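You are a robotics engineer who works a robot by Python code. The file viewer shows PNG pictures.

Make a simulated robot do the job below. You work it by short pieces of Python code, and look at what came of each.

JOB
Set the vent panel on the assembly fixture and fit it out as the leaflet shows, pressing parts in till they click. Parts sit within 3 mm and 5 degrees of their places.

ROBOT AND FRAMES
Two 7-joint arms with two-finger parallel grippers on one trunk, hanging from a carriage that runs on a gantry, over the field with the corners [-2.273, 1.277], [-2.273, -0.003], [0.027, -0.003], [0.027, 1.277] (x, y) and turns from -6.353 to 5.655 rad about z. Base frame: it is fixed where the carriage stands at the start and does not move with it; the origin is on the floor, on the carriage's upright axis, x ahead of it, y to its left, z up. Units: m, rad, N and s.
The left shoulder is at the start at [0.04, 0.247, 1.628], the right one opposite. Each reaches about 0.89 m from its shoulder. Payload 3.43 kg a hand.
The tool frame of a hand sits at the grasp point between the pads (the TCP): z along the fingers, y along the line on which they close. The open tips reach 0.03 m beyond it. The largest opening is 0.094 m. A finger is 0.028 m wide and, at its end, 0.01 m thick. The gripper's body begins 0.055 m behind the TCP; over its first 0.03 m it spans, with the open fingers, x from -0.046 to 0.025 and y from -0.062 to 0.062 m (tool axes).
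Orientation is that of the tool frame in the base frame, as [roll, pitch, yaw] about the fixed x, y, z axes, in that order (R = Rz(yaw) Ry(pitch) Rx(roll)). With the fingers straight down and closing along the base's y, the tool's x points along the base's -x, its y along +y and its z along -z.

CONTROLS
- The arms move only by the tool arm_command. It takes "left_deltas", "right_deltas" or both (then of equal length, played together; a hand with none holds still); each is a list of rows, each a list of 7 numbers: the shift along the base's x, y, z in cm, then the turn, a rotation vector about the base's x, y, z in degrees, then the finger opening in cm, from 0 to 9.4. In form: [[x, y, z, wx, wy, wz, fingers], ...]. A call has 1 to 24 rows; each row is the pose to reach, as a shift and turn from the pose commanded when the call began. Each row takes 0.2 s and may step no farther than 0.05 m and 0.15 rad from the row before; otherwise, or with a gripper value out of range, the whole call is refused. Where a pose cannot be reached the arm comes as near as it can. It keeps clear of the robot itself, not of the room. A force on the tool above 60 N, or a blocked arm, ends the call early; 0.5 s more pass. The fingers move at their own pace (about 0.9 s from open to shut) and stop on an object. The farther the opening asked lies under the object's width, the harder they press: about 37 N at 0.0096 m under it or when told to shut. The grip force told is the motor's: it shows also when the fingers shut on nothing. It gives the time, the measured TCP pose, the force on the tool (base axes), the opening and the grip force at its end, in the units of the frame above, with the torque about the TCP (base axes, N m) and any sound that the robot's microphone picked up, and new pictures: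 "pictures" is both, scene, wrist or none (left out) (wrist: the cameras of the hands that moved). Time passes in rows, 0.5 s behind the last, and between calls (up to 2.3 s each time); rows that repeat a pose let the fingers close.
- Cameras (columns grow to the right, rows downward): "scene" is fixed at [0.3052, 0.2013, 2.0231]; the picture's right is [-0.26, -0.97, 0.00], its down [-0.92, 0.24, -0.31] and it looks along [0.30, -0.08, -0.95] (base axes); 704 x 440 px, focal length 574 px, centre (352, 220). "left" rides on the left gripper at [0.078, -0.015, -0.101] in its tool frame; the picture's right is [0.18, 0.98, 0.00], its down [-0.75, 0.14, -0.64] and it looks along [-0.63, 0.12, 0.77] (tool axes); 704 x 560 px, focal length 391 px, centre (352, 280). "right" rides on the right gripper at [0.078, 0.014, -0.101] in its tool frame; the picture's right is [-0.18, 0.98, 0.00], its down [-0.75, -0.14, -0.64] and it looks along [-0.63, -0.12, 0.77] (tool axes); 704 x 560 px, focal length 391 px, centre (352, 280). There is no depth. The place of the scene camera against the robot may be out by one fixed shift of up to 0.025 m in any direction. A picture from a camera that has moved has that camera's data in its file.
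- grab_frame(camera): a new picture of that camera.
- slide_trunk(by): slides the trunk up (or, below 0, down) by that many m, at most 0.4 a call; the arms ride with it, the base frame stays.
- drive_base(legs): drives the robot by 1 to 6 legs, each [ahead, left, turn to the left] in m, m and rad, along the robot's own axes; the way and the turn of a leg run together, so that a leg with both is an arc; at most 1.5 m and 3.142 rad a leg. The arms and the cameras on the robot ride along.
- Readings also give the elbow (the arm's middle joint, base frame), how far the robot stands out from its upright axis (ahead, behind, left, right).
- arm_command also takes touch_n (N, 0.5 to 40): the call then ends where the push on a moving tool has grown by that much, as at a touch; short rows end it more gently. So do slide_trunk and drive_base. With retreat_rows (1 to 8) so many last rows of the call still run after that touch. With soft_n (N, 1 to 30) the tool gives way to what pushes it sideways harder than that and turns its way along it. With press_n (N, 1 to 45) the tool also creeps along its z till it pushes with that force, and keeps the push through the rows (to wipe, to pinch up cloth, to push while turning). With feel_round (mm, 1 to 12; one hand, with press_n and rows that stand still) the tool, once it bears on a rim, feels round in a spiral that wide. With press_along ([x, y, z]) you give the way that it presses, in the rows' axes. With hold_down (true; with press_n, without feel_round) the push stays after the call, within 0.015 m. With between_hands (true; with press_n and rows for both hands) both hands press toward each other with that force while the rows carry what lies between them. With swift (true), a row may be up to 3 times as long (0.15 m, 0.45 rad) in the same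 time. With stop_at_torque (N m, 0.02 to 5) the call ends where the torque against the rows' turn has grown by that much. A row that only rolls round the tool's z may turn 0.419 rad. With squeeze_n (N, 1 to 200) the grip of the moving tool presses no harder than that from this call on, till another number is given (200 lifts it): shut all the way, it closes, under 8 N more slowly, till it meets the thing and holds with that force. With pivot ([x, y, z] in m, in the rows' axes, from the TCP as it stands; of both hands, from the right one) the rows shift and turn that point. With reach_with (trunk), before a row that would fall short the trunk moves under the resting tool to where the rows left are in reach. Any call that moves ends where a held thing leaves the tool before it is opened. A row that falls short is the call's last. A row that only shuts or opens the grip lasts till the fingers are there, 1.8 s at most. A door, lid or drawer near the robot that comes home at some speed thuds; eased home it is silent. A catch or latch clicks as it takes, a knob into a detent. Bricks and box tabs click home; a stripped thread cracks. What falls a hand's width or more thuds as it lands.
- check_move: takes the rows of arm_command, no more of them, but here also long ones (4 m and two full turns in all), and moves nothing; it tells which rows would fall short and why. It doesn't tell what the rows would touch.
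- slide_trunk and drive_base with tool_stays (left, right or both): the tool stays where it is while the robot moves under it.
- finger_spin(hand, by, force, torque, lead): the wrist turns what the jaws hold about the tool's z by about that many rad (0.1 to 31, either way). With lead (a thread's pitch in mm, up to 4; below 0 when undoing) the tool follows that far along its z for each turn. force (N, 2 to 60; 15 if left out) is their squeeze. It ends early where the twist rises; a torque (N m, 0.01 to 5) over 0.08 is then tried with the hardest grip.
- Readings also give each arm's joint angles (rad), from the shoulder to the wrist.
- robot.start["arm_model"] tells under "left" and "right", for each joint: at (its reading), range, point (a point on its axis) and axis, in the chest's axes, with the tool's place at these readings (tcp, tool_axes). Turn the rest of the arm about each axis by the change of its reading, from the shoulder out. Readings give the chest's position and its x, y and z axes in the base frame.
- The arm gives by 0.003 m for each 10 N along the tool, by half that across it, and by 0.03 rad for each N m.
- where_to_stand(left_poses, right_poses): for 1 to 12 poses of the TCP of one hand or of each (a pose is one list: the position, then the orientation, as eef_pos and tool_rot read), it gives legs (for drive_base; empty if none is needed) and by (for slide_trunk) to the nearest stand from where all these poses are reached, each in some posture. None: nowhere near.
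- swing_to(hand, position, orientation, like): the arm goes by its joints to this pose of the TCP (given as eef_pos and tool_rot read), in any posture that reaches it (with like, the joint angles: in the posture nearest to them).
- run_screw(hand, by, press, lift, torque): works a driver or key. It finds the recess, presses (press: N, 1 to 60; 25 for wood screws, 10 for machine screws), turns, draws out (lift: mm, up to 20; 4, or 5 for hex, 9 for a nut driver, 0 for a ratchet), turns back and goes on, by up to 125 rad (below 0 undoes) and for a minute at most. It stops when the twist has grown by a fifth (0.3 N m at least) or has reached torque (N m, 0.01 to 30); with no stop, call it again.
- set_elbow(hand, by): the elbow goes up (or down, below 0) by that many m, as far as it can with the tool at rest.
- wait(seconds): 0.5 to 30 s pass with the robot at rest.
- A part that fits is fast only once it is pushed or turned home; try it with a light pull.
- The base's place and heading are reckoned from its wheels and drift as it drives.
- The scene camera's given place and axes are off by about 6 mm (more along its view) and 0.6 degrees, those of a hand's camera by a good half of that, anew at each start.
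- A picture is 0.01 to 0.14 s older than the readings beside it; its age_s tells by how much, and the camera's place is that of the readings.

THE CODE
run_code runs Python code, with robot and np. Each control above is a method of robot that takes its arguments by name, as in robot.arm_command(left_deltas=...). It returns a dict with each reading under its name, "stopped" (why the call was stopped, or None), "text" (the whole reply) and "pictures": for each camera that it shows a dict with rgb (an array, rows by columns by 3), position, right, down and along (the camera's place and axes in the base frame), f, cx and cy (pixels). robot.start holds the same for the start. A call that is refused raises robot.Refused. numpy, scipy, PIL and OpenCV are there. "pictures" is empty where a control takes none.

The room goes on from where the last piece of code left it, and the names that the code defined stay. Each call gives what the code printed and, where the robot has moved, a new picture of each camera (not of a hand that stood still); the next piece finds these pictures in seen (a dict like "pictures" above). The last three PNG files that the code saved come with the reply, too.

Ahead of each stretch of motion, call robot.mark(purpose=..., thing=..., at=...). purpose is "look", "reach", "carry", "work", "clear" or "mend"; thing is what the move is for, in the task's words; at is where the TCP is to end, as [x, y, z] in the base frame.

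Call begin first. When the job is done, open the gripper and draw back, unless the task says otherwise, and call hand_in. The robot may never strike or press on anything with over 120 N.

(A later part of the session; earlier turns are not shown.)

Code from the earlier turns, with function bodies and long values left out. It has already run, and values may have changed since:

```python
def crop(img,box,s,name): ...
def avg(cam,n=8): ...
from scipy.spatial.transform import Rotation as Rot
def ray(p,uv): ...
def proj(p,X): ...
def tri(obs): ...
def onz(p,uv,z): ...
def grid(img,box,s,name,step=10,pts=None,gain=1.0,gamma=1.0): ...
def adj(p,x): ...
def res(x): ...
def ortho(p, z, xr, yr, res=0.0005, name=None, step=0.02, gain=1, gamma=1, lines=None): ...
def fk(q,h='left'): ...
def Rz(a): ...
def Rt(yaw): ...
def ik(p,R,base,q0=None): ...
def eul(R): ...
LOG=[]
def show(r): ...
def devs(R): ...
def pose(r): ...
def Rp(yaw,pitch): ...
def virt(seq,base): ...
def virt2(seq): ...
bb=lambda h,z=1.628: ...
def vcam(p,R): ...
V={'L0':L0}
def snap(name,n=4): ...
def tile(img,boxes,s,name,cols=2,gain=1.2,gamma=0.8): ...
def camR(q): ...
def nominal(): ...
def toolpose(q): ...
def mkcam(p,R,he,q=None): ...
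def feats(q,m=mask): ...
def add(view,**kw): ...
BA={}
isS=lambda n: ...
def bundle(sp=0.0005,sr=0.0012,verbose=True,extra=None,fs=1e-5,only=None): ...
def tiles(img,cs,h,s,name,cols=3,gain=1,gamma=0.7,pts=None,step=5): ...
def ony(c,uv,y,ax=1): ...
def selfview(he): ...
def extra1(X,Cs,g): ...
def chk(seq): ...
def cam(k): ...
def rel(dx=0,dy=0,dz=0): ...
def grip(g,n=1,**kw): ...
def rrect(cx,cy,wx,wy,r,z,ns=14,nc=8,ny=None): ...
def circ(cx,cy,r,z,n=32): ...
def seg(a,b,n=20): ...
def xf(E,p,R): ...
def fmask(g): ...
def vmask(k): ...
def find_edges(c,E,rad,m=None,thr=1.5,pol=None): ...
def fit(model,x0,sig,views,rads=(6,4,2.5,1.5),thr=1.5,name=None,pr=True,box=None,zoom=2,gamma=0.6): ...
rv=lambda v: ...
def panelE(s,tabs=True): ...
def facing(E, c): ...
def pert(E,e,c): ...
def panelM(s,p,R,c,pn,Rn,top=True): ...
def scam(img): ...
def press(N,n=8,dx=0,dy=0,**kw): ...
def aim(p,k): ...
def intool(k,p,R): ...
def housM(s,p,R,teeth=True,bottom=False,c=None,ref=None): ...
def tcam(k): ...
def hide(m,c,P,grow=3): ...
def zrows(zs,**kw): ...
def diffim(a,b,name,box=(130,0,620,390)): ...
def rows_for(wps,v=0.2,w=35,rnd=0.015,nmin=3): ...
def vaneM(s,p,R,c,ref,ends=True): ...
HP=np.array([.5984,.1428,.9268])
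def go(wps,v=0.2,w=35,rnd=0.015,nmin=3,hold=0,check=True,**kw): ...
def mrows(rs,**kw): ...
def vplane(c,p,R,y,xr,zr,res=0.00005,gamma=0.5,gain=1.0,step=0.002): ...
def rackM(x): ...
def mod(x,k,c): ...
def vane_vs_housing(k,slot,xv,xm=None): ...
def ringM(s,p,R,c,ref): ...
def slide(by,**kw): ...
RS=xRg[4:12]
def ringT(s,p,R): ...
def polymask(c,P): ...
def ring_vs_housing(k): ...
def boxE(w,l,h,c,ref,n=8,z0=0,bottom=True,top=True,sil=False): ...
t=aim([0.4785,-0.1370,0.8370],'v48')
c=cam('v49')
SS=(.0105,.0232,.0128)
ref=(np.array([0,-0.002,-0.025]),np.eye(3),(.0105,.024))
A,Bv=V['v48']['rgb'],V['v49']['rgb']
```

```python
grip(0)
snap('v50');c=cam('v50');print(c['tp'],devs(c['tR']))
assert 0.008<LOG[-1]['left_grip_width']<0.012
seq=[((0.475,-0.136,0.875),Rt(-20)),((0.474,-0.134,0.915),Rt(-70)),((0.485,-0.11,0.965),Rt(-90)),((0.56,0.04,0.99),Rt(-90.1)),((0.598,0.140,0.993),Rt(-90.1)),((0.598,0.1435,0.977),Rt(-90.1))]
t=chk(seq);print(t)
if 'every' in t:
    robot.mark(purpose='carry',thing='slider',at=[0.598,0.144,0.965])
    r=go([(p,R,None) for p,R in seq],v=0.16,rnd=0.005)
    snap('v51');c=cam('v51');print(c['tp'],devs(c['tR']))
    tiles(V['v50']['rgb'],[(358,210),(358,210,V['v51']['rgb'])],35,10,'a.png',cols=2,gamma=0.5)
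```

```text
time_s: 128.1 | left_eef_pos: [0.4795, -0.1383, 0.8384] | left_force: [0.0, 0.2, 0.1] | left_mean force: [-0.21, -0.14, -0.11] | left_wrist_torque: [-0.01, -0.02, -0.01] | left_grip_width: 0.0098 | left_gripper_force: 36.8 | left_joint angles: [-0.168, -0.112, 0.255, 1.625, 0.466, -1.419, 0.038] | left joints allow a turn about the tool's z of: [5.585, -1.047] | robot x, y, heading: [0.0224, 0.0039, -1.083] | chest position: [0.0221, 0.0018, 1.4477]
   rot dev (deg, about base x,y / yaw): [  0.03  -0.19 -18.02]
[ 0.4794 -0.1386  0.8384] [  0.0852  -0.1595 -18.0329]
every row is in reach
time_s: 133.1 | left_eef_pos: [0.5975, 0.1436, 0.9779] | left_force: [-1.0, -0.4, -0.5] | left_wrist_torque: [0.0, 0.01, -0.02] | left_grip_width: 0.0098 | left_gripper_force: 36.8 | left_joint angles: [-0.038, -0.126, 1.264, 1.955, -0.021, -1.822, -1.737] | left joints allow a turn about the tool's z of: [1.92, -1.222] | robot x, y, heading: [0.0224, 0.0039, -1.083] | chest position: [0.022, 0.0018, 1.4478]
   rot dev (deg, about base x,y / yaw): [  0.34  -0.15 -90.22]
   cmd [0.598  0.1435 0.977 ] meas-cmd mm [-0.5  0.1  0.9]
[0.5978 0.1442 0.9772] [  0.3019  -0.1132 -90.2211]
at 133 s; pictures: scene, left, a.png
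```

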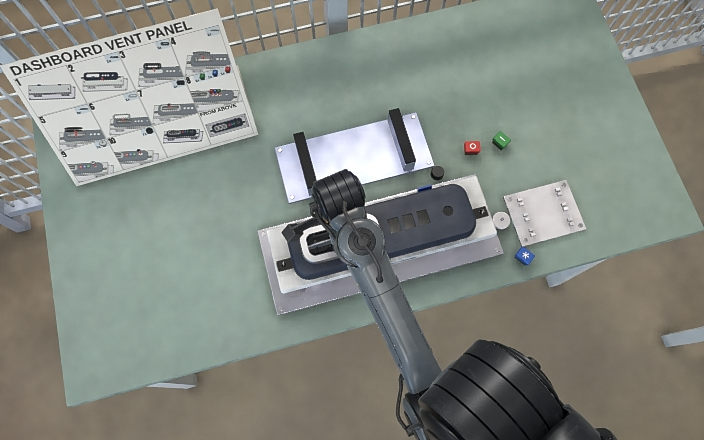

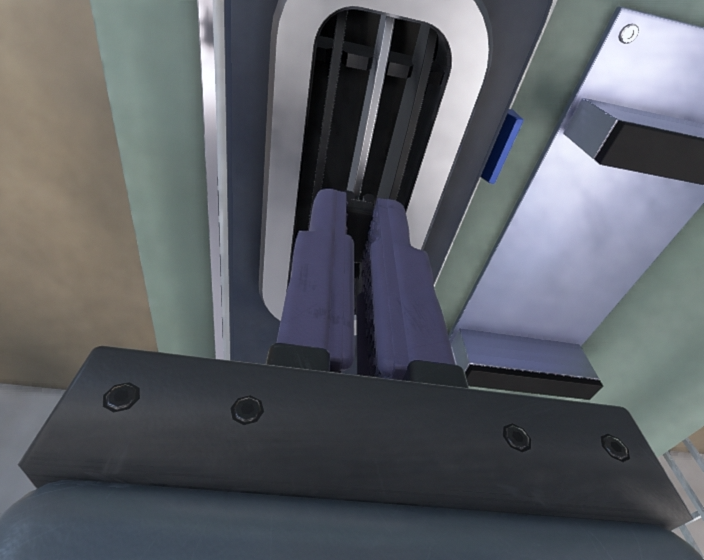

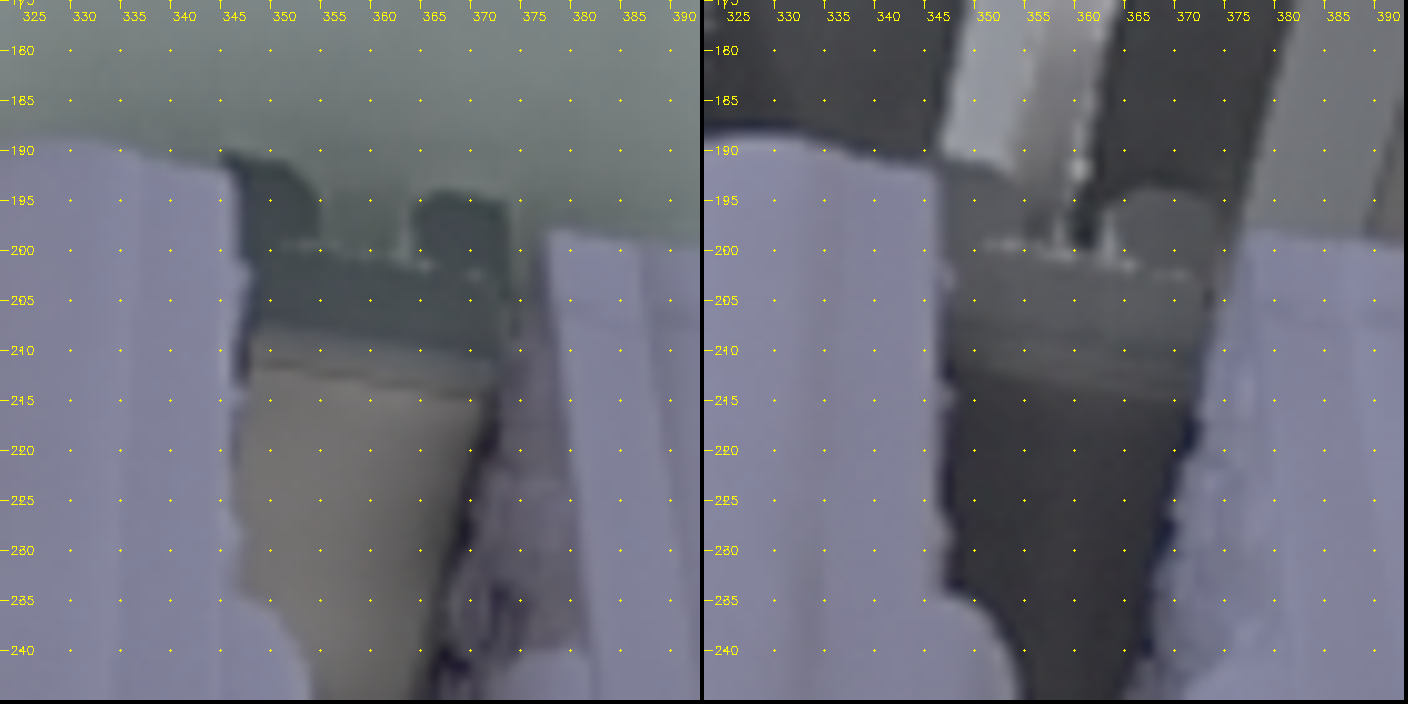

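```python
tc=tcam('v50');print([ (onz(tc,uv,-0.038)*1000).round(2) for uv in[(345.4,190.3),(373.6,195)]],[(ony(tc,uv,0.0103,1)*1000).round(2) for uv in[(355,199.5),(364,201)]])
def vent_pose(k,held=None):
    c=cam(k);m=vmask(k)
    if held is not None:m=hide(m,tcam(k),held,2)
    def mod(x,k_,c_):
        R=rv(x[3:6]);T=np.vstack([rrect(a*.0075,b*.05,.0075,.0042,0.0008,-.0088,4,0,2) for a in(-1,1) for b in(-1,1)])
        Ev=vaneM([.1336,.0028,.0175,.0286],x[:3]+R@[x[6],0,-.022],R@rv([0,x[7],0]),c,(HP,np.eye(3)),False)
        return np.vstack([ringT(RS,x[:3]+R@[0.00005,0.0002,.0031],R),xf(T,x[:3],R),Ev[np.r_[4:56,64:116,124:166]]])
    return fit(mod,[*HP,0,0,-.001,0,0.01],[.002]*3+[.003,.003,.005,.0003,.02],{k:(c,m)},rads=(6,4,2.5,1.5),name='b.png',gamma=0.6)
SL=np.array([(a*.0055,b,z) for a in(-1,1) for b in(-.014,.011) for z in(-.038,-.024)])
def slider_off(k):
    x=vent_pose(k,SL);c=cam(k);B=c['tR']@Rt(-90).T;R=rv(x[3:6])
    d=R.T@(c['tp']+B@[0.0002,-0.0015,-0.038]-x[:3])-[x[6]+x[7]*.0286,0,.0066];print('slider bottom minus vane top',(d*1000).round(2),Rot.from_matrix(R.T@B).as_rotvec(degrees=True).round(2))
slider_off('v51')
```

```text
[array([ -5.36,  10.77, -38.  ]), array([  5.41,  10.87, -38.  ])] [array([ -1.65,  10.3 , -33.07]), array([  1.71,  10.3 , -33.11])]
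  v51 n 209 med|r| 0.12;
 x [597.4 143.8 926.    0.1   0.3  -0.9  -0.   11.3] 
 sd [0.03 0.04 0.13 2.07 2.71 0.86 0.08 3.72]
slider bottom minus vane top [ 0.44 -0.92  6.61] [ 0.29 -0.13 -0.17]
at 133 s; pictures: b.png
```

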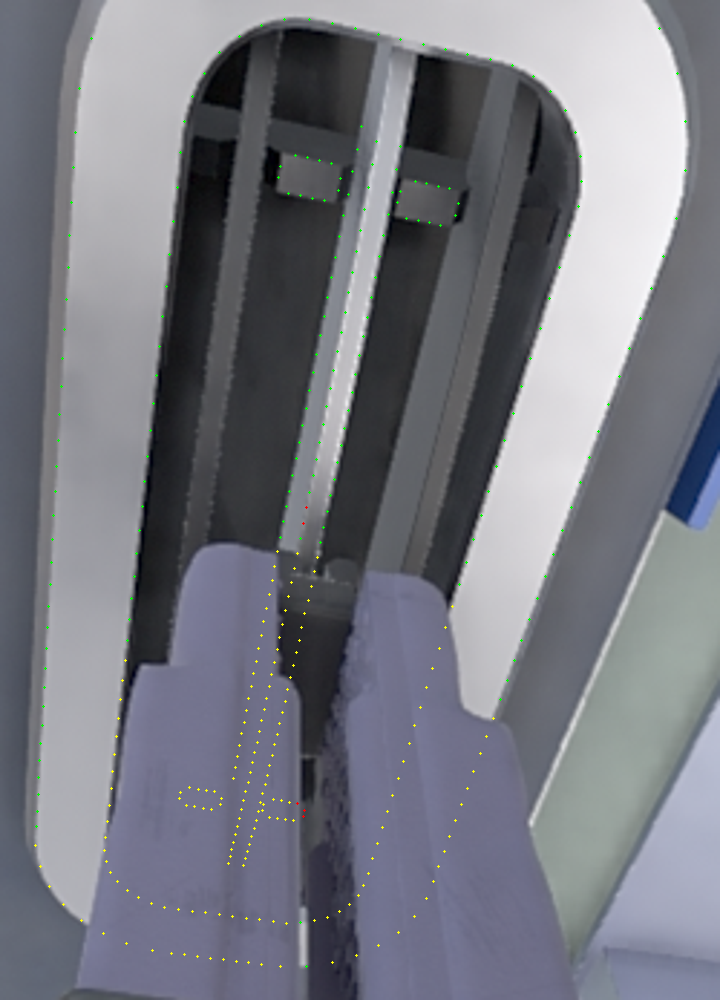

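```python
robot.mark(purpose='work',thing='slider',at=[0.598,0.144,0.965])
r=go([(rel(-0.2,0.3,-14),None,None)],v=0.012,touch_n=6)
snap('v52');slider_off('v52')
```

```text
time_s: 135.2 | left_eef_pos: [0.5971, 0.145, 0.9671] | left_force: [-0.5, -0.4, 1.1] | left_wrist_torque: [-0.04, 0.01, -0.01] | left_grip_width: 0.0098 | left_gripper_force: 37.1 | left_joint angles: [-0.038, -0.129, 1.267, 1.93, -0.023, -1.794, -1.737] | left joints allow a turn about the tool's z of: [1.92, -1.222] | robot x, y, heading: [0.0224, 0.0039, -1.083] | chest position: [0.0221, 0.0018, 1.4477] | heard: snap | stopped in row 8 (left hand): the force on the tool changed by as much as was asked; the commanded pose now lies on the row's line, as far along as the tool got
   rot dev (deg, about base x,y / yaw): [  0.29  -0.15 -90.22]
   cmd [0.5979 0.1437 0.9671] meas-cmd mm [-0.8  1.3  0. ]
  v52 n 194 med|r| 0.12;
 x [597.6 143.9 926.5   0.4   0.3  -1.6   0.2  15.1] 
 sd [0.03 0.03 0.12 1.96 2.69 0.9  0.08 3.66]
slider bottom minus vane top [-0.09 -0.24 -3.76] [ 0.27 -0.14 -0.14]
at 135 s; pictures: scene, left, b.png
```

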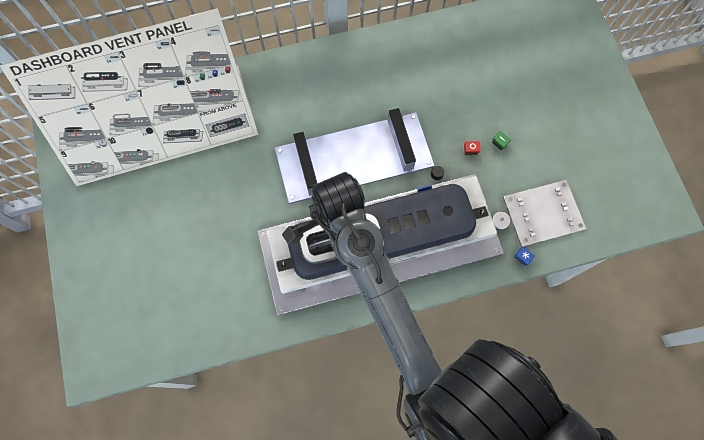

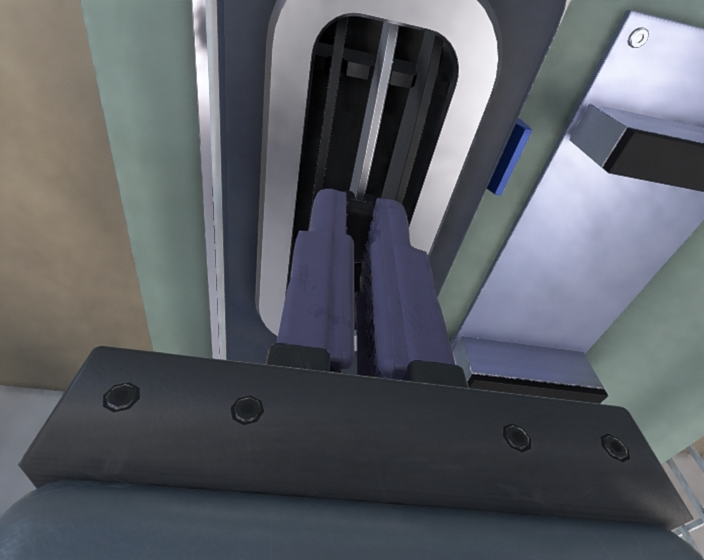

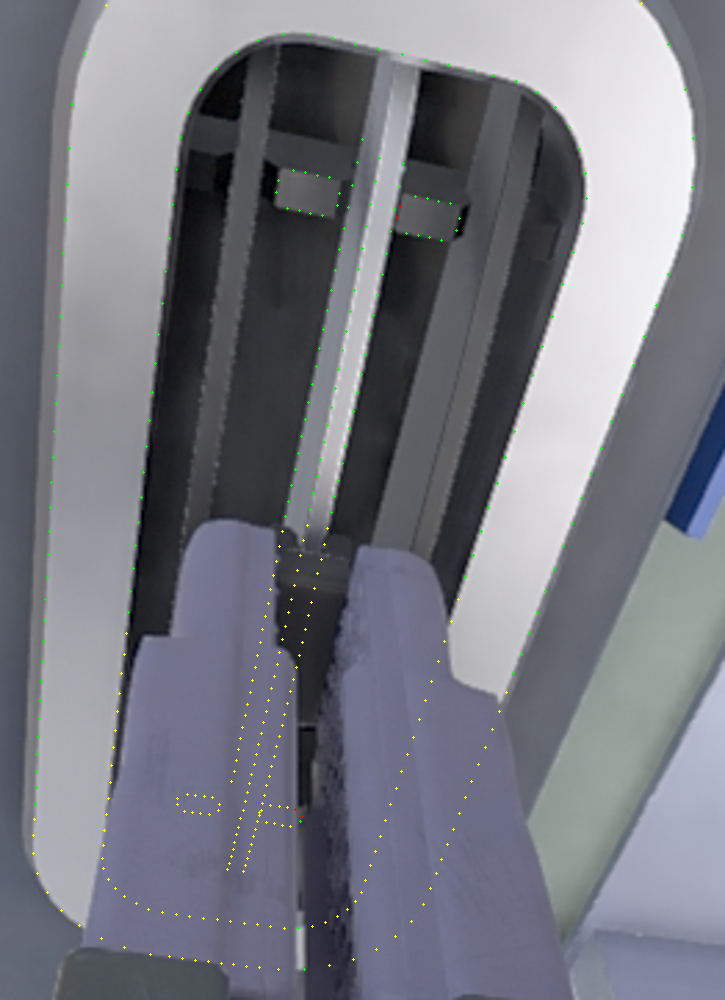

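```python
r=mrows([(-0.3,-0.1,-1.5),(-0.6,-0.2,-3)])
snap('v53');slider_off('v53')
r=mrows([(0.4,0.1,2.5),(0.6,0.2,4.8),(0.6,0.2,4.8),(0.6,0.2,4.8)])
snap('v54',6);slider_off('v54')
diffim('v53','v54','a.png',(290,0,480,240))
for k in('v53','v54'):
    g=V[k]['rgb'].mean(2);out=[]
    for row in(110,140,170):
        pr=g[row-2:row+3,340:400].mean(0);d=np.gradient(pr);i=d.argmin();out.append(340+i+0.5*(d[i-1]-d[i+1])/(d[i-1]-2*d[i]+d[i+1]))
    print(k,np.round(out,2))
```

```text
time_s: 135.8 | left_eef_pos: [0.5969, 0.145, 0.967] | left_force: [0.2, -0.3, 7.0] | left_wrist_torque: [-0.08, -0.04, 0.01] | left_grip_width: 0.0098 | left_gripper_force: 36.7 | left_joint angles: [-0.04, -0.134, 1.265, 1.934, -0.024, -1.789, -1.735] | left joints allow a turn about the tool's z of: [1.92, -1.396] | robot x, y, heading: [0.0224, 0.0039, -1.083] | chest position: [0.0224, 0.002, 1.4478]
   rot dev (deg, about base x,y / yaw): [  0.4   -0.32 -90.16]
   cmd [0.5973 0.1435 0.9641]
  v53 n 195 med|r| 0.11;
 x [597.3 143.7 926.6   0.7   0.1  -1.1   0.2  11.6] 
 sd [0.03 0.03 0.12 2.09 2.69 0.9  0.08 3.67]
slider bottom minus vane top [-0.06 -0.22 -3.9 ] [ 0.31 -0.31 -0.12]
time_s: 136.7 | left_eef_pos: [0.5973, 0.1431, 0.9682] | left_force: [0.3, 0.1, 0.1] | left_mean force: [-0.36, -0.04, 0.11] | left_wrist_torque: [0.02, 0.01, -0.02] | left_grip_width: 0.0098 | left_gripper_force: 37.2 | left_joint angles: [-0.04, -0.129, 1.265, 1.936, -0.024, -1.796, -1.733] | left joints allow a turn about the tool's z of: [1.92, -1.222] | robot x, y, heading: [0.0224, 0.0039, -1.083] | chest position: [0.0221, 0.0018, 1.4477]
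   rot dev (deg, about base x,y / yaw): [  0.34  -0.09 -90.1 ]
   cmd [0.5979 0.1437 0.9689]
  v54 n 196 med|r| 0.12;
 x [597.6 143.1 926.3  -0.    0.3  -0.4   0.1  15.4] 
 sd [0.04 0.04 0.12 2.05 2.7  0.92 0.08 3.74]
slider bottom minus vane top [-0.22 -0.37 -2.66] [ 0.34 -0.14 -0.14]
v53 [382.51 376.18 369.81]
v54 [382.38 376.18 369.89]
at 137 s; pictures: scene, b.png, a.png
```

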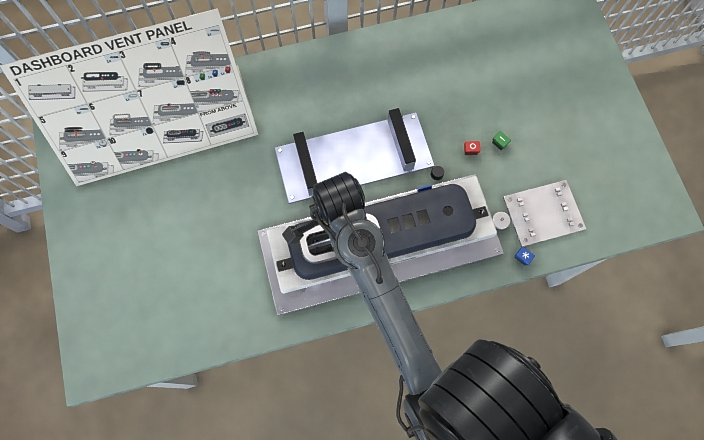

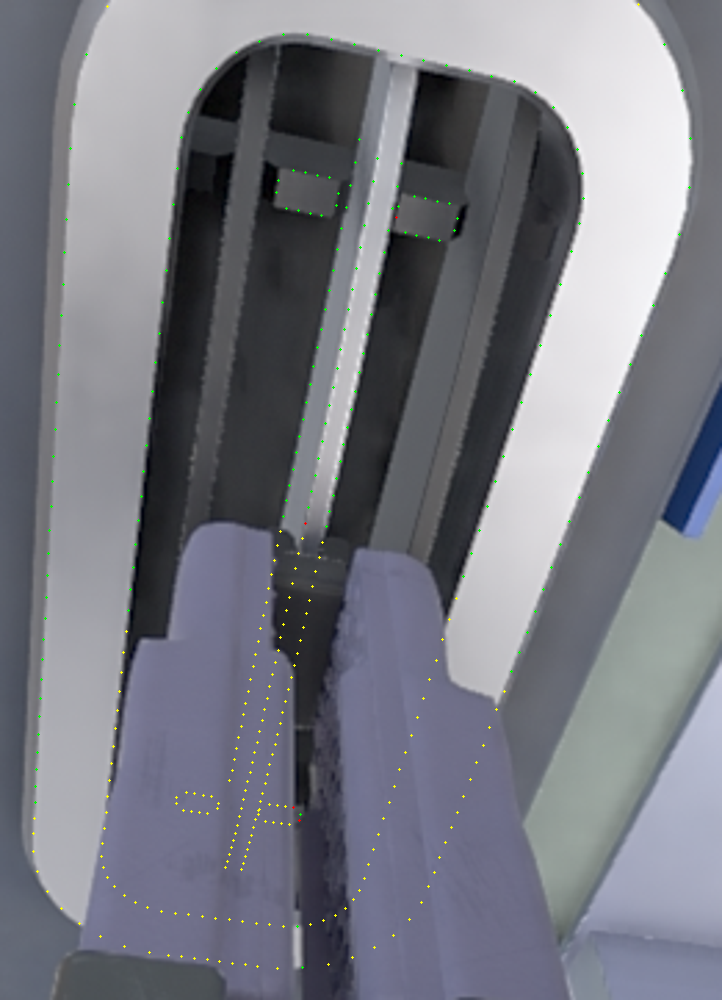

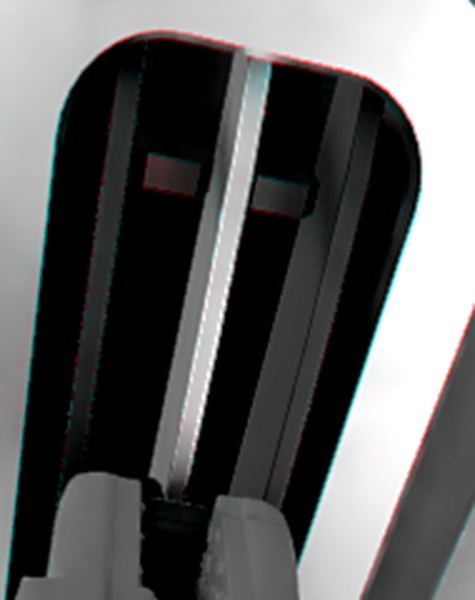

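```python
r=mrows([(0,0,1.3),(0,0,2.5),(0,0,2.5),(0,0,2.5)],touch_n=2.5)
snap('v55',6);slider_off('v55')
diffim('v53','v55','a.png',(290,0,480,240))
for k in('v53','v54','v55'):
    g=V[k]['rgb'].mean(2);out=[]
    for row in(110,140,170):
        pr=g[row-2:row+3,340:400].mean(0);d=np.gradient(pr)
        for i in(d.argmin(),d[:d.argmin()-11].argmax()):out.append(340+i+0.5*(d[i-1]-d[i+1])/(d[i-1]-2*d[i]+d[i+1]))
    print(k,np.round(out,2))
```

```text
time_s: 137.7 | left_eef_pos: [0.5976, 0.1444, 0.9709] | left_force: [0.3, -0.2, -1.1] | left_mean force: [-0.25, -0.08, -0.31] | left_wrist_torque: [0.02, 0.0, 0.0] | left_grip_width: 0.0098 | left_gripper_force: 37.0 | left_joint angles: [-0.04, -0.129, 1.265, 1.937, -0.024, -1.799, -1.733] | left joints allow a turn about the tool's z of: [1.92, -1.222] | robot x, y, heading: [0.0224, 0.0039, -1.083] | chest position: [0.0221, 0.0018, 1.4477]
   rot dev (deg, about base x,y / yaw): [  0.34  -0.09 -90.1 ]
   cmd [0.5979 0.1437 0.9714]
  v55 n 197 med|r| 0.12;
 x [597.7 143.8 926.3   0.5   0.2  -0.2   0.3  16.6] 
 sd [0.03 0.03 0.12 2.08 2.7  0.89 0.08 3.76]
slider bottom minus vane top [-0.37 -0.39 -1.23] [ 0.36 -0.15 -0.12]
v53 [382.51 365.17 376.18 359.16 369.81 353.05]
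v54 [382.38 365.15 376.18 359.16 369.89 353.05]
v55 [382.57 365.17 376.17 359.17 369.89 353.08]
at 138 s; pictures: scene, b.png, a.png
```

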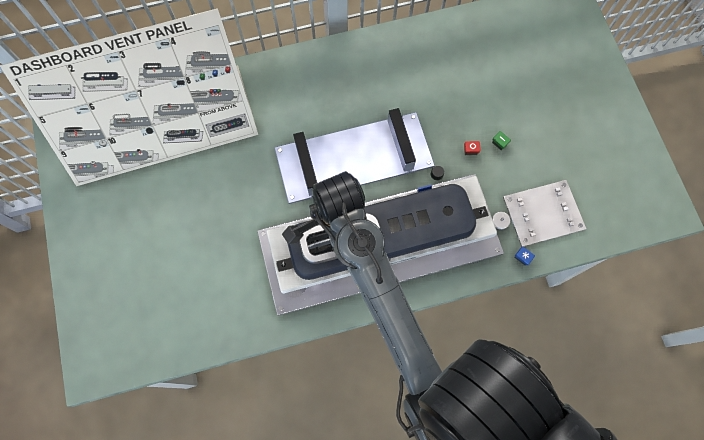

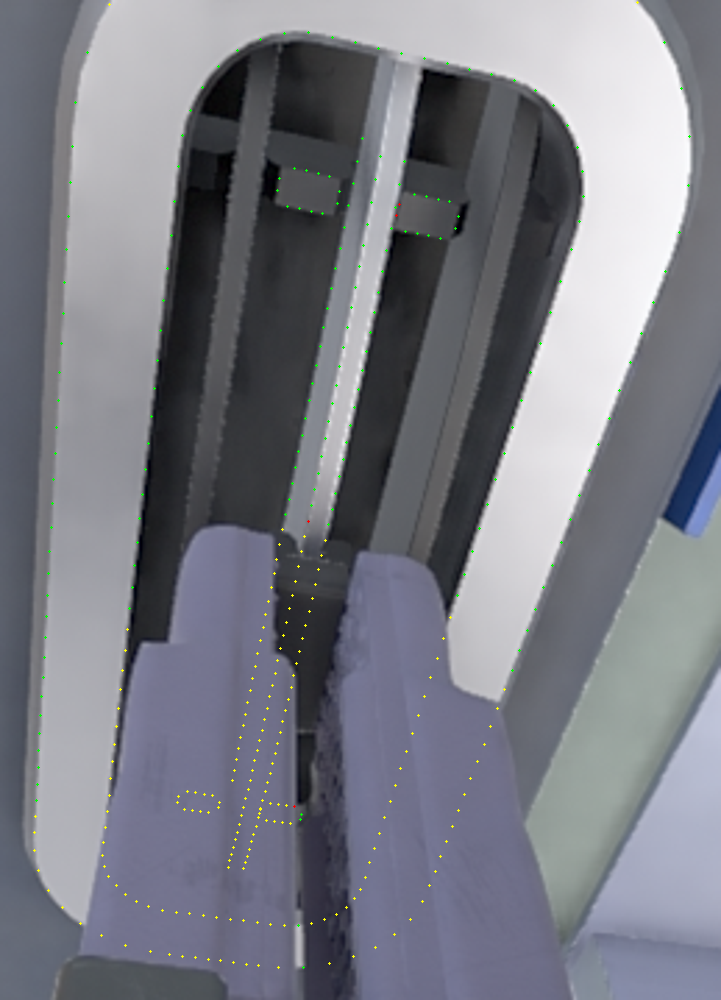

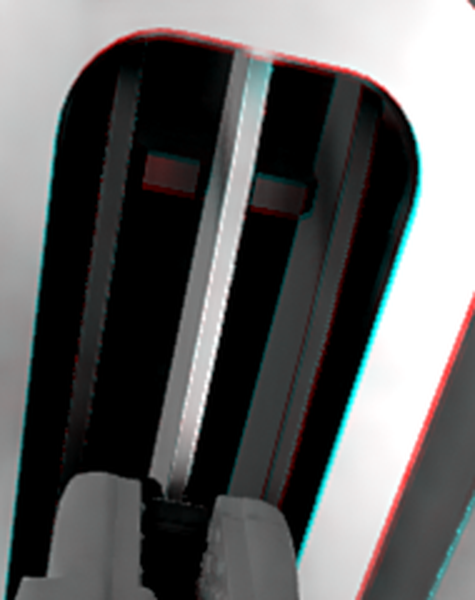

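```python
def btnM(s,p,R,c,ref,body=True):
    # origin cap top centre, x = long axis. s: capL,capW,capH,bodyL,bodyW,totalH,chamfer
    E=[rrect(0,0,s[0]-2*s[6],s[1]-2*s[6],0.002,0,10,0,8)]
    f=facing(xf(rrect(0,0,.034,.026,0.002,0,10,0,8),ref[0],ref[1]),c)
    E.append(boxE(s[0],s[1],s[2]-s[6],c,(ref[0],ref[1],(.034,.026)),10,z0=-s[6],top=False))
    if body:
        Bd=boxE(s[3],s[4],s[5]-s[2],c,(ref[0],ref[1],(.029,.021)),10,z0=-s[2],top=False)
        Bn=boxE(.029,.021,.018,c,(ref[0],ref[1],(.029,.021)),10,z0=-.010,top=False);cl=ref[1].T@(c['position']-ref[0])
        Q=Bn[:,:3]+(cl-Bn[:,:3])*((-.010-Bn[:,2])/(cl[2]-Bn[:,2]))[:,None]
        E.append(Bd[(abs(Q[:,0])>.0185)|(abs(Q[:,1])>.0145)])
    return xf(np.vstack(E),p,R)
B0=[.034,.026,.010,.029,.021,.028,.001]
ks=['v48','v49','v22','R0'];mR=np.full((560,704),255,np.uint8);views={k:(cam(k),vmask(k) if k!='R0' else mR) for k in ks};ref=(np.array([.4843,-.2292,.8279]),Rz(38))
xB=fit(lambda x,k,c:pert(btnM(x[4:11],x[:3],rv([0,0,x[3]]),c,ref),x[11+6*ks.index(k):17+6*ks.index(k)],c),[*ref[0],np.radians(38)]+B0+[0]*24,[.002]*3+[.05]+[.003]*6+[.001]+([.0005]*3+[.0012]*3)*4,views,rads=(8,6,4,3,2,1.5),name='a.png')
robot.mark(purpose='work',thing='slider',at=[0.597,0.144,0.967])
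r=mrows([(0,0,-2),(0,0,-4),(-0.1,0,-5.3)])
robot.mark(purpose='clear',thing='slider',at=[0.597,0.144,0.985])
grip(2.0)
snap('v56');slider_off('v56')
```

```text
v48 n 74 med|r| 0.17;  v49 n 74 med|r| 0.16;  v22 n 24 med|r| 0.15;  R0 n 83 med|r| 0.27;
 x [ 484.2 -229.1  826.2  617.    32.5   24.6   10.3   28.4   20.1   26.2   -0.6    0.1   -0.    -0.4    0.2    0.     0.1   -0.2    0.2    0.2   -0.     0.
   -0.    -0.    -0.1    0.    -0.1    0.1   -0.     0.1   -0.1    0.     0.    -0.3   -0.2] 
 sd [0.35 0.34 0.51 3.56 0.16 0.18 0.14 0.16 0.43 0.26 0.07 0.35 0.36 0.4  1.12 1.12 1.15 0.34 0.36 0.38 1.14 1.14 1.15 0.38 0.36 0.48 1.12 1.13 1.19 0.43 0.46
 0.46 1.01 0.97 1.04]
time_s: 138.6 | left_eef_pos: [0.598, 0.1432, 0.9665] | left_force: [-0.3, -1.1, 5.3] | left_wrist_torque: [-0.05, -0.04, 0.0] | left_grip_width: 0.0098 | left_gripper_force: 37.8 | left_joint angles: [-0.038, -0.134, 1.269, 1.934, -0.024, -1.791, -1.737] | left joints allow a turn about the tool's z of: [1.92, -1.222] | robot x, y, heading: [0.0224, 0.0039, -1.083] | chest position: [0.0223, 0.0018, 1.4478]
   rot dev (deg, about base x,y / yaw): [  0.23  -0.21 -90.1 ]
   cmd [0.5978 0.1437 0.9661]
time_s: 139.8 | left_eef_pos: [0.598, 0.143, 0.9665] | left_force: [0.0, -0.2, -0.5] | left_mean force: [-0.01, -0.22, 0.43] | left_wrist_torque: [-0.04, 0.0, 0.0] | left_grip_width: 0.0198 | left_gripper_force: 0.1 | left_joint angles: [-0.038, -0.131, 1.267, 1.932, -0.024, -1.794, -1.735] | left joints allow a turn about the tool's z of: [1.92, -1.222] | robot x, y, heading: [0.0224, 0.0039, -1.083] | chest position: [0.0221, 0.0018, 1.4477]
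   rot dev (deg, about base x,y / yaw): [  0.23  -0.09 -90.1 ]
  v56 n 235 med|r| 0.14;
 x [598.9 142.9 926.    0.1   0.7   0.   -0.2  11.9] 
 sd [0.04 0.04 0.1  1.38 2.67 0.83 0.08 3.61]
slider bottom minus vane top [-0.16 -0.54 -3.81] [ 0.19 -0.17 -0.2 ]
at 140 s; pictures: scene, left, a.png, b.png
```

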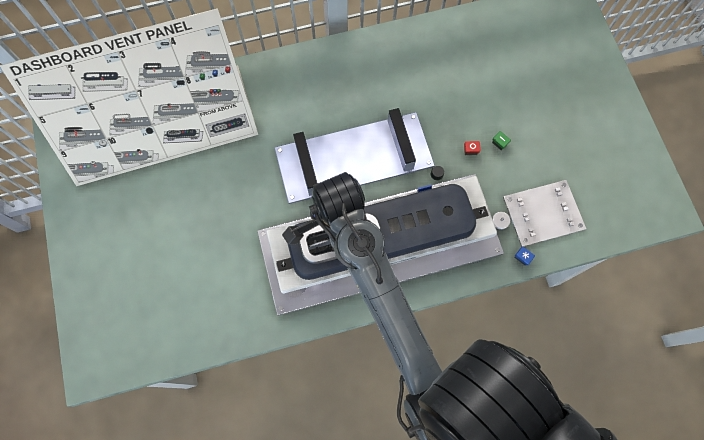

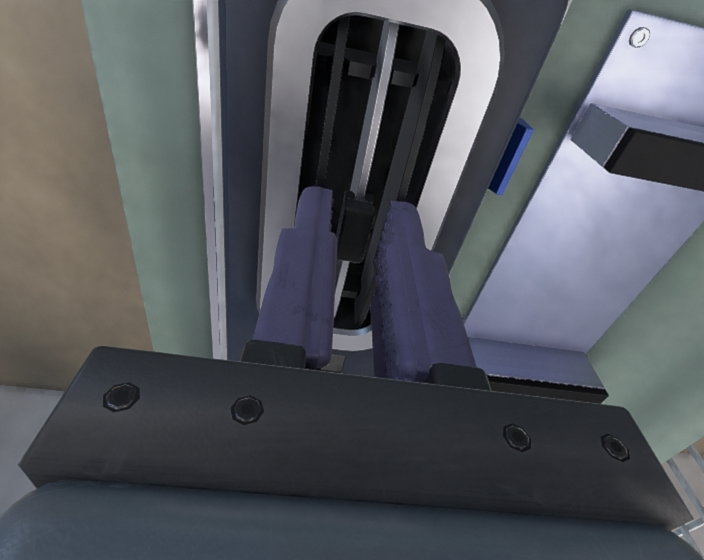

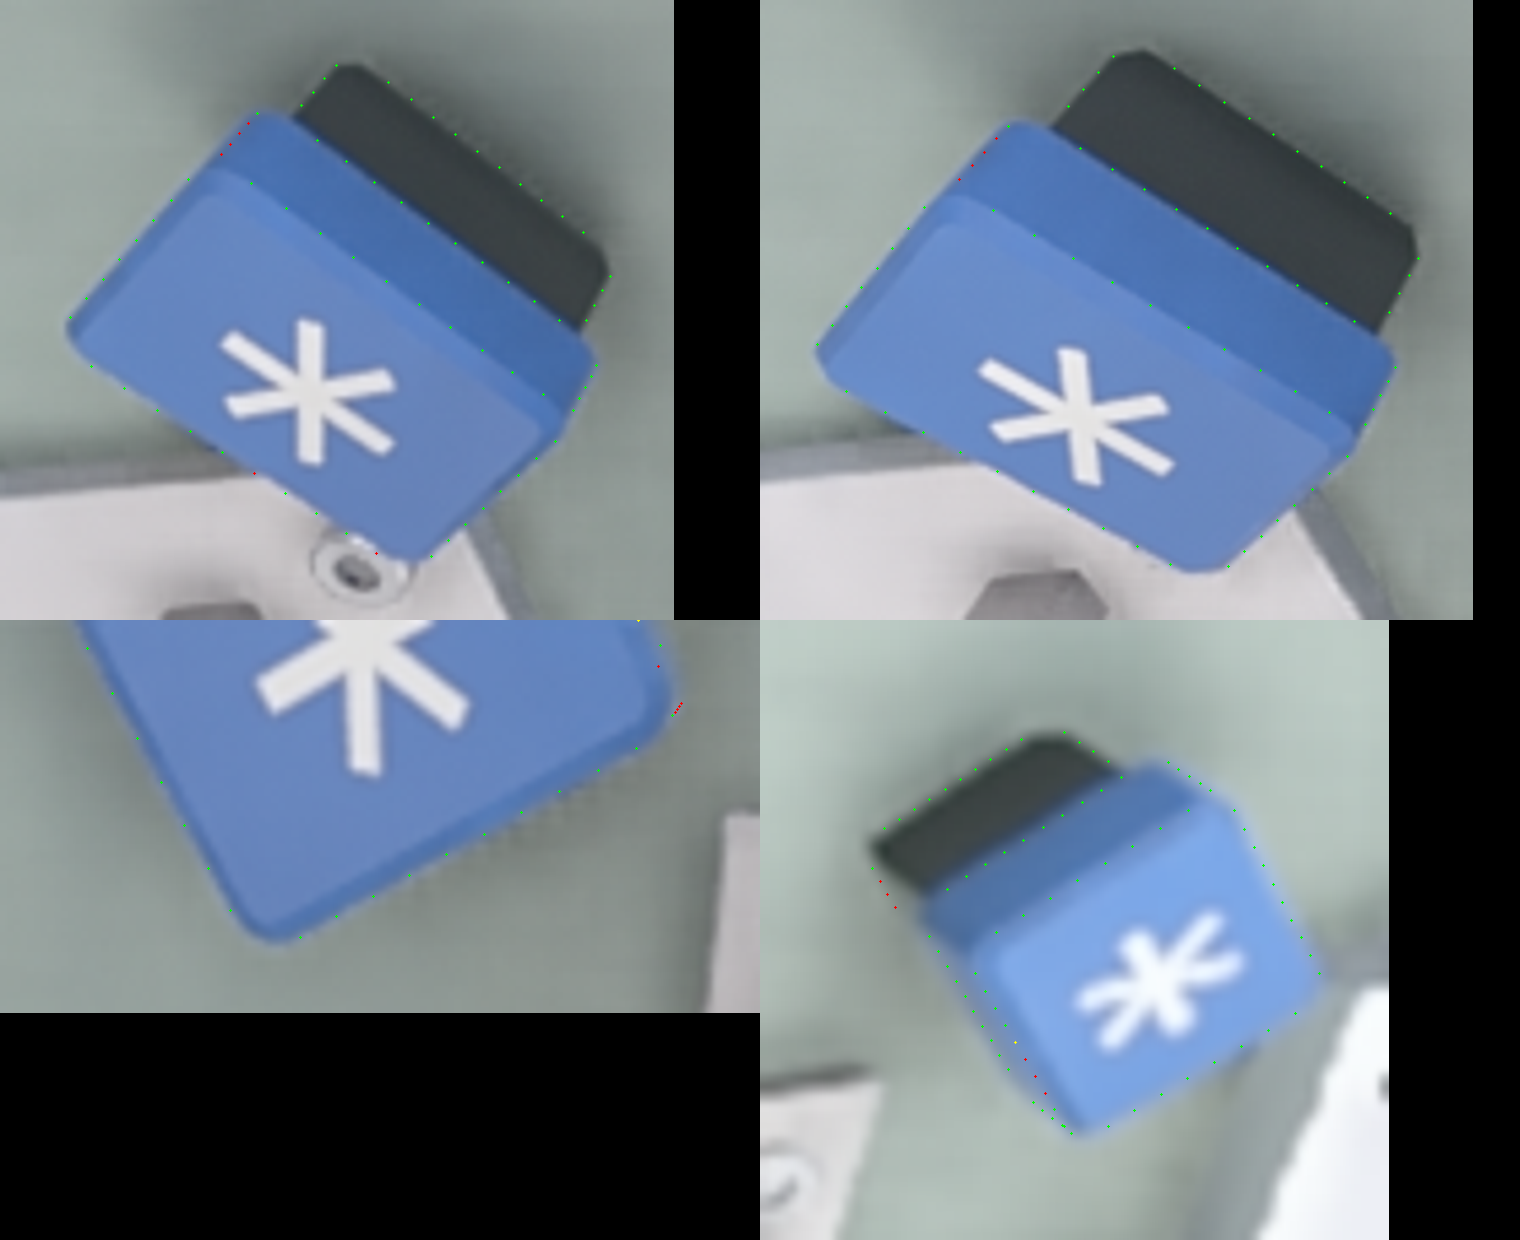

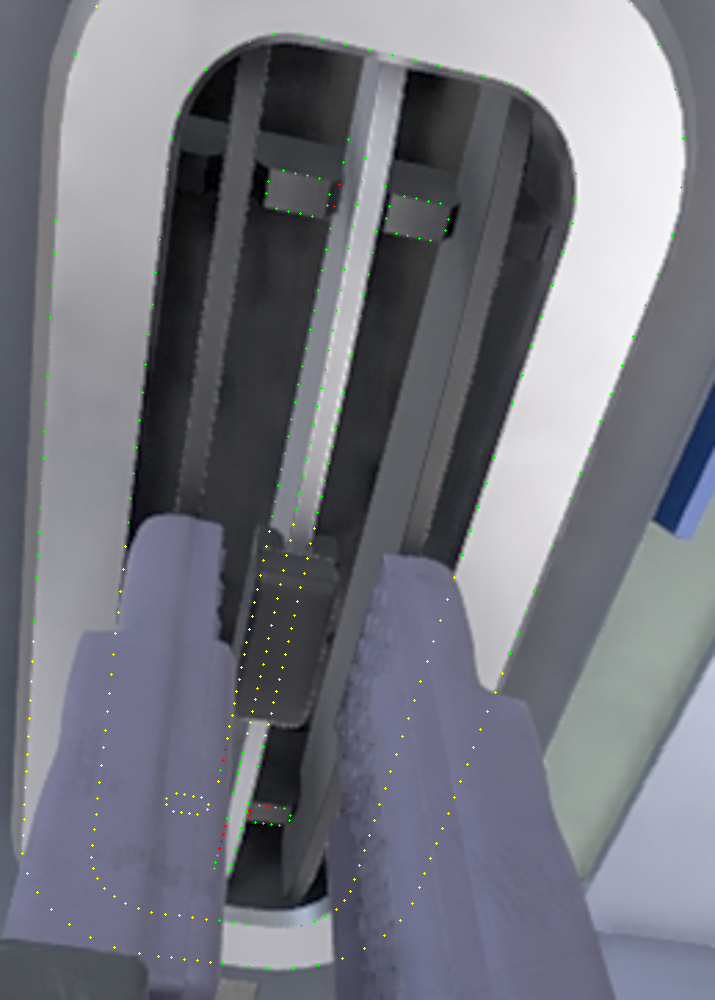

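```python
def btnM(s,p,R,c,ref,body=True,flat=True):
    # origin cap top centre, x = long axis. s: capL,capW,capH,bodyL,bodyW,totalH,chamfer
    E=[rrect(0,0,s[0],s[1],0.003,-s[6],10,0,8)]
    if flat:E.append(rrect(0,0,s[0]-2*s[6],s[1]-2*s[6],0.003,0,10,0,8)[facing(xf(rrect(0,0,.0,.0,0.0,0,10,0,8),ref[0],ref[1]),c)])
    E.append(boxE(s[0],s[1],s[2]-s[6],c,(ref[0],ref[1],(.034,.026)),10,z0=-s[6],top=False));E[-1]=E[-1][abs(E[-1][:,5])<0.5]
    if body:
        Bd=boxE(s[3],s[4],s[5]-s[2],c,(ref[0],ref[1],(.029,.021)),10,z0=-s[2],top=False)
        Bn=boxE(.029,.021,.016,c,(ref[0],ref[1],(.029,.021)),10,z0=-.012,top=False);cl=ref[1].T@(c['position']-ref[0])
        Q=Bn[:,:3]+(cl-Bn[:,:3])*((-.012-Bn[:,2])/(cl[2]-Bn[:,2]))[:,None]
        E.append(Bd[(abs(Q[:,0])>.0178)|(abs(Q[:,1])>.0138)])
    return xf(np.vstack(E),p,R)
B0=[.0336,.0257,.012,.0285,.0205,.028,.0015]
ks=['v48','v49','v22'];views={k:(cam(k),vmask(k)) for k in ks};ref=(np.array([.4843,-.2292,.828]),Rz(35.3))
xB=fit(lambda x,k,c:pert(btnM(x[4:11],x[:3],rv([0,0,x[3]]),c,ref),x[11+6*ks.index(k):17+6*ks.index(k)],c),[*ref[0],np.radians(35.3)]+B0+[0]*18,[.002]*3+[.05]+[.001]*6+[.0005]+([.0005]*3+[.0012]*3)*3,views,rads=(3,2,1.5))
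BS=xB[4:11];yB=np.degrees(xB[3])-90
seq=[(rel(0,0,20),Rt(-90.1)),((0.59,0.10,0.988),Rt(-90)),((0.495,-0.19,0.965),Rt(-80)),((xB[0],xB[1],0.91),Rt(yB)),((xB[0],xB[1],0.868),Rt(yB))]
t=chk(seq);print(t)
if 'every' in t:
    robot.mark(purpose='reach',thing='blue button',at=[xB[0],xB[1],0.849])
    r=go([(p,R,4.6 if i==2 else None) for i,(p,R) in enumerate(seq)],v=0.17,rnd=0.005)
    snap('v57');c=cam('v57');print(c['tp'],devs(c['tR']))
    def btn_in_tool(k,x0,name='a.png',sz=.001):
        ref=(np.array(x0[:3]),np.eye(3))
        return fit(lambda x,k_,c:btnM(BS,x[:3],rv(x[3:6]),c,ref),x0,[.003,.003,sz,.004,.004,.03],{k:(tcam(k),vmask(k))},rads=(7,5,3,2,1.5),name=name,gamma=0.8)
    x=btn_in_tool('v57',[0,0,0.828-c['tp'][2],0,0,0])
```

```text
v48 n 82 med|r| 0.1;  v49 n 77 med|r| 0.08;  v22 n 30 med|r| 0.07;
 x [ 484.2 -229.2  827.6  612.    33.7   25.8   11.2   28.5   19.9   27.9    1.5    0.1   -0.    -0.3    0.1   -0.1    0.1   -0.1    0.1    0.2   -0.1    0.1
    0.    -0.    -0.1    0.1   -0.1    0.1   -0. ] 
 sd [0.39 0.43 0.65 3.39 0.16 0.17 0.11 0.19 0.69 0.44 0.04 0.37 0.37 0.41 1.12 1.12 1.15 0.36 0.37 0.4  1.14 1.15 1.15 0.42 0.41 0.49 1.14 1.14 1.19]
every row is in reach
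time_s: 143.8 | left_eef_pos: [0.4826, -0.2295, 0.867] | left_force: [-0.5, -0.1, -0.9] | left_wrist_torque: [-0.02, -0.03, 0.0] | left_grip_width: 0.0455 | left_gripper_force: 0.0 | left_joint angles: [-0.012, -0.01, 0.103, 1.529, 0.206, -1.518, -0.183] | left joints allow a turn about the tool's z of: [4.887, -2.443] | robot x, y, heading: [0.0224, 0.0039, -1.083] | chest position: [0.022, 0.0018, 1.4478]
   rot dev (deg, about base x,y / yaw): [  0.24   0.06 -54.98]
   cmd [ 0.4842 -0.2292  0.868 ] meas-cmd mm [-1.6 -0.3 -1. ]
[ 0.483  -0.2291  0.8669] [  0.2444   0.0642 -54.9814]
  v57 n 73 med|r| 0.11;
 x [  1.1  -1.3 -39.4   0.4   0.    1.8] 
 sd [0.06 0.19 0.36 3.51 3.7  5.3 ]
at 144 s; pictures: scene, left, a.png
```

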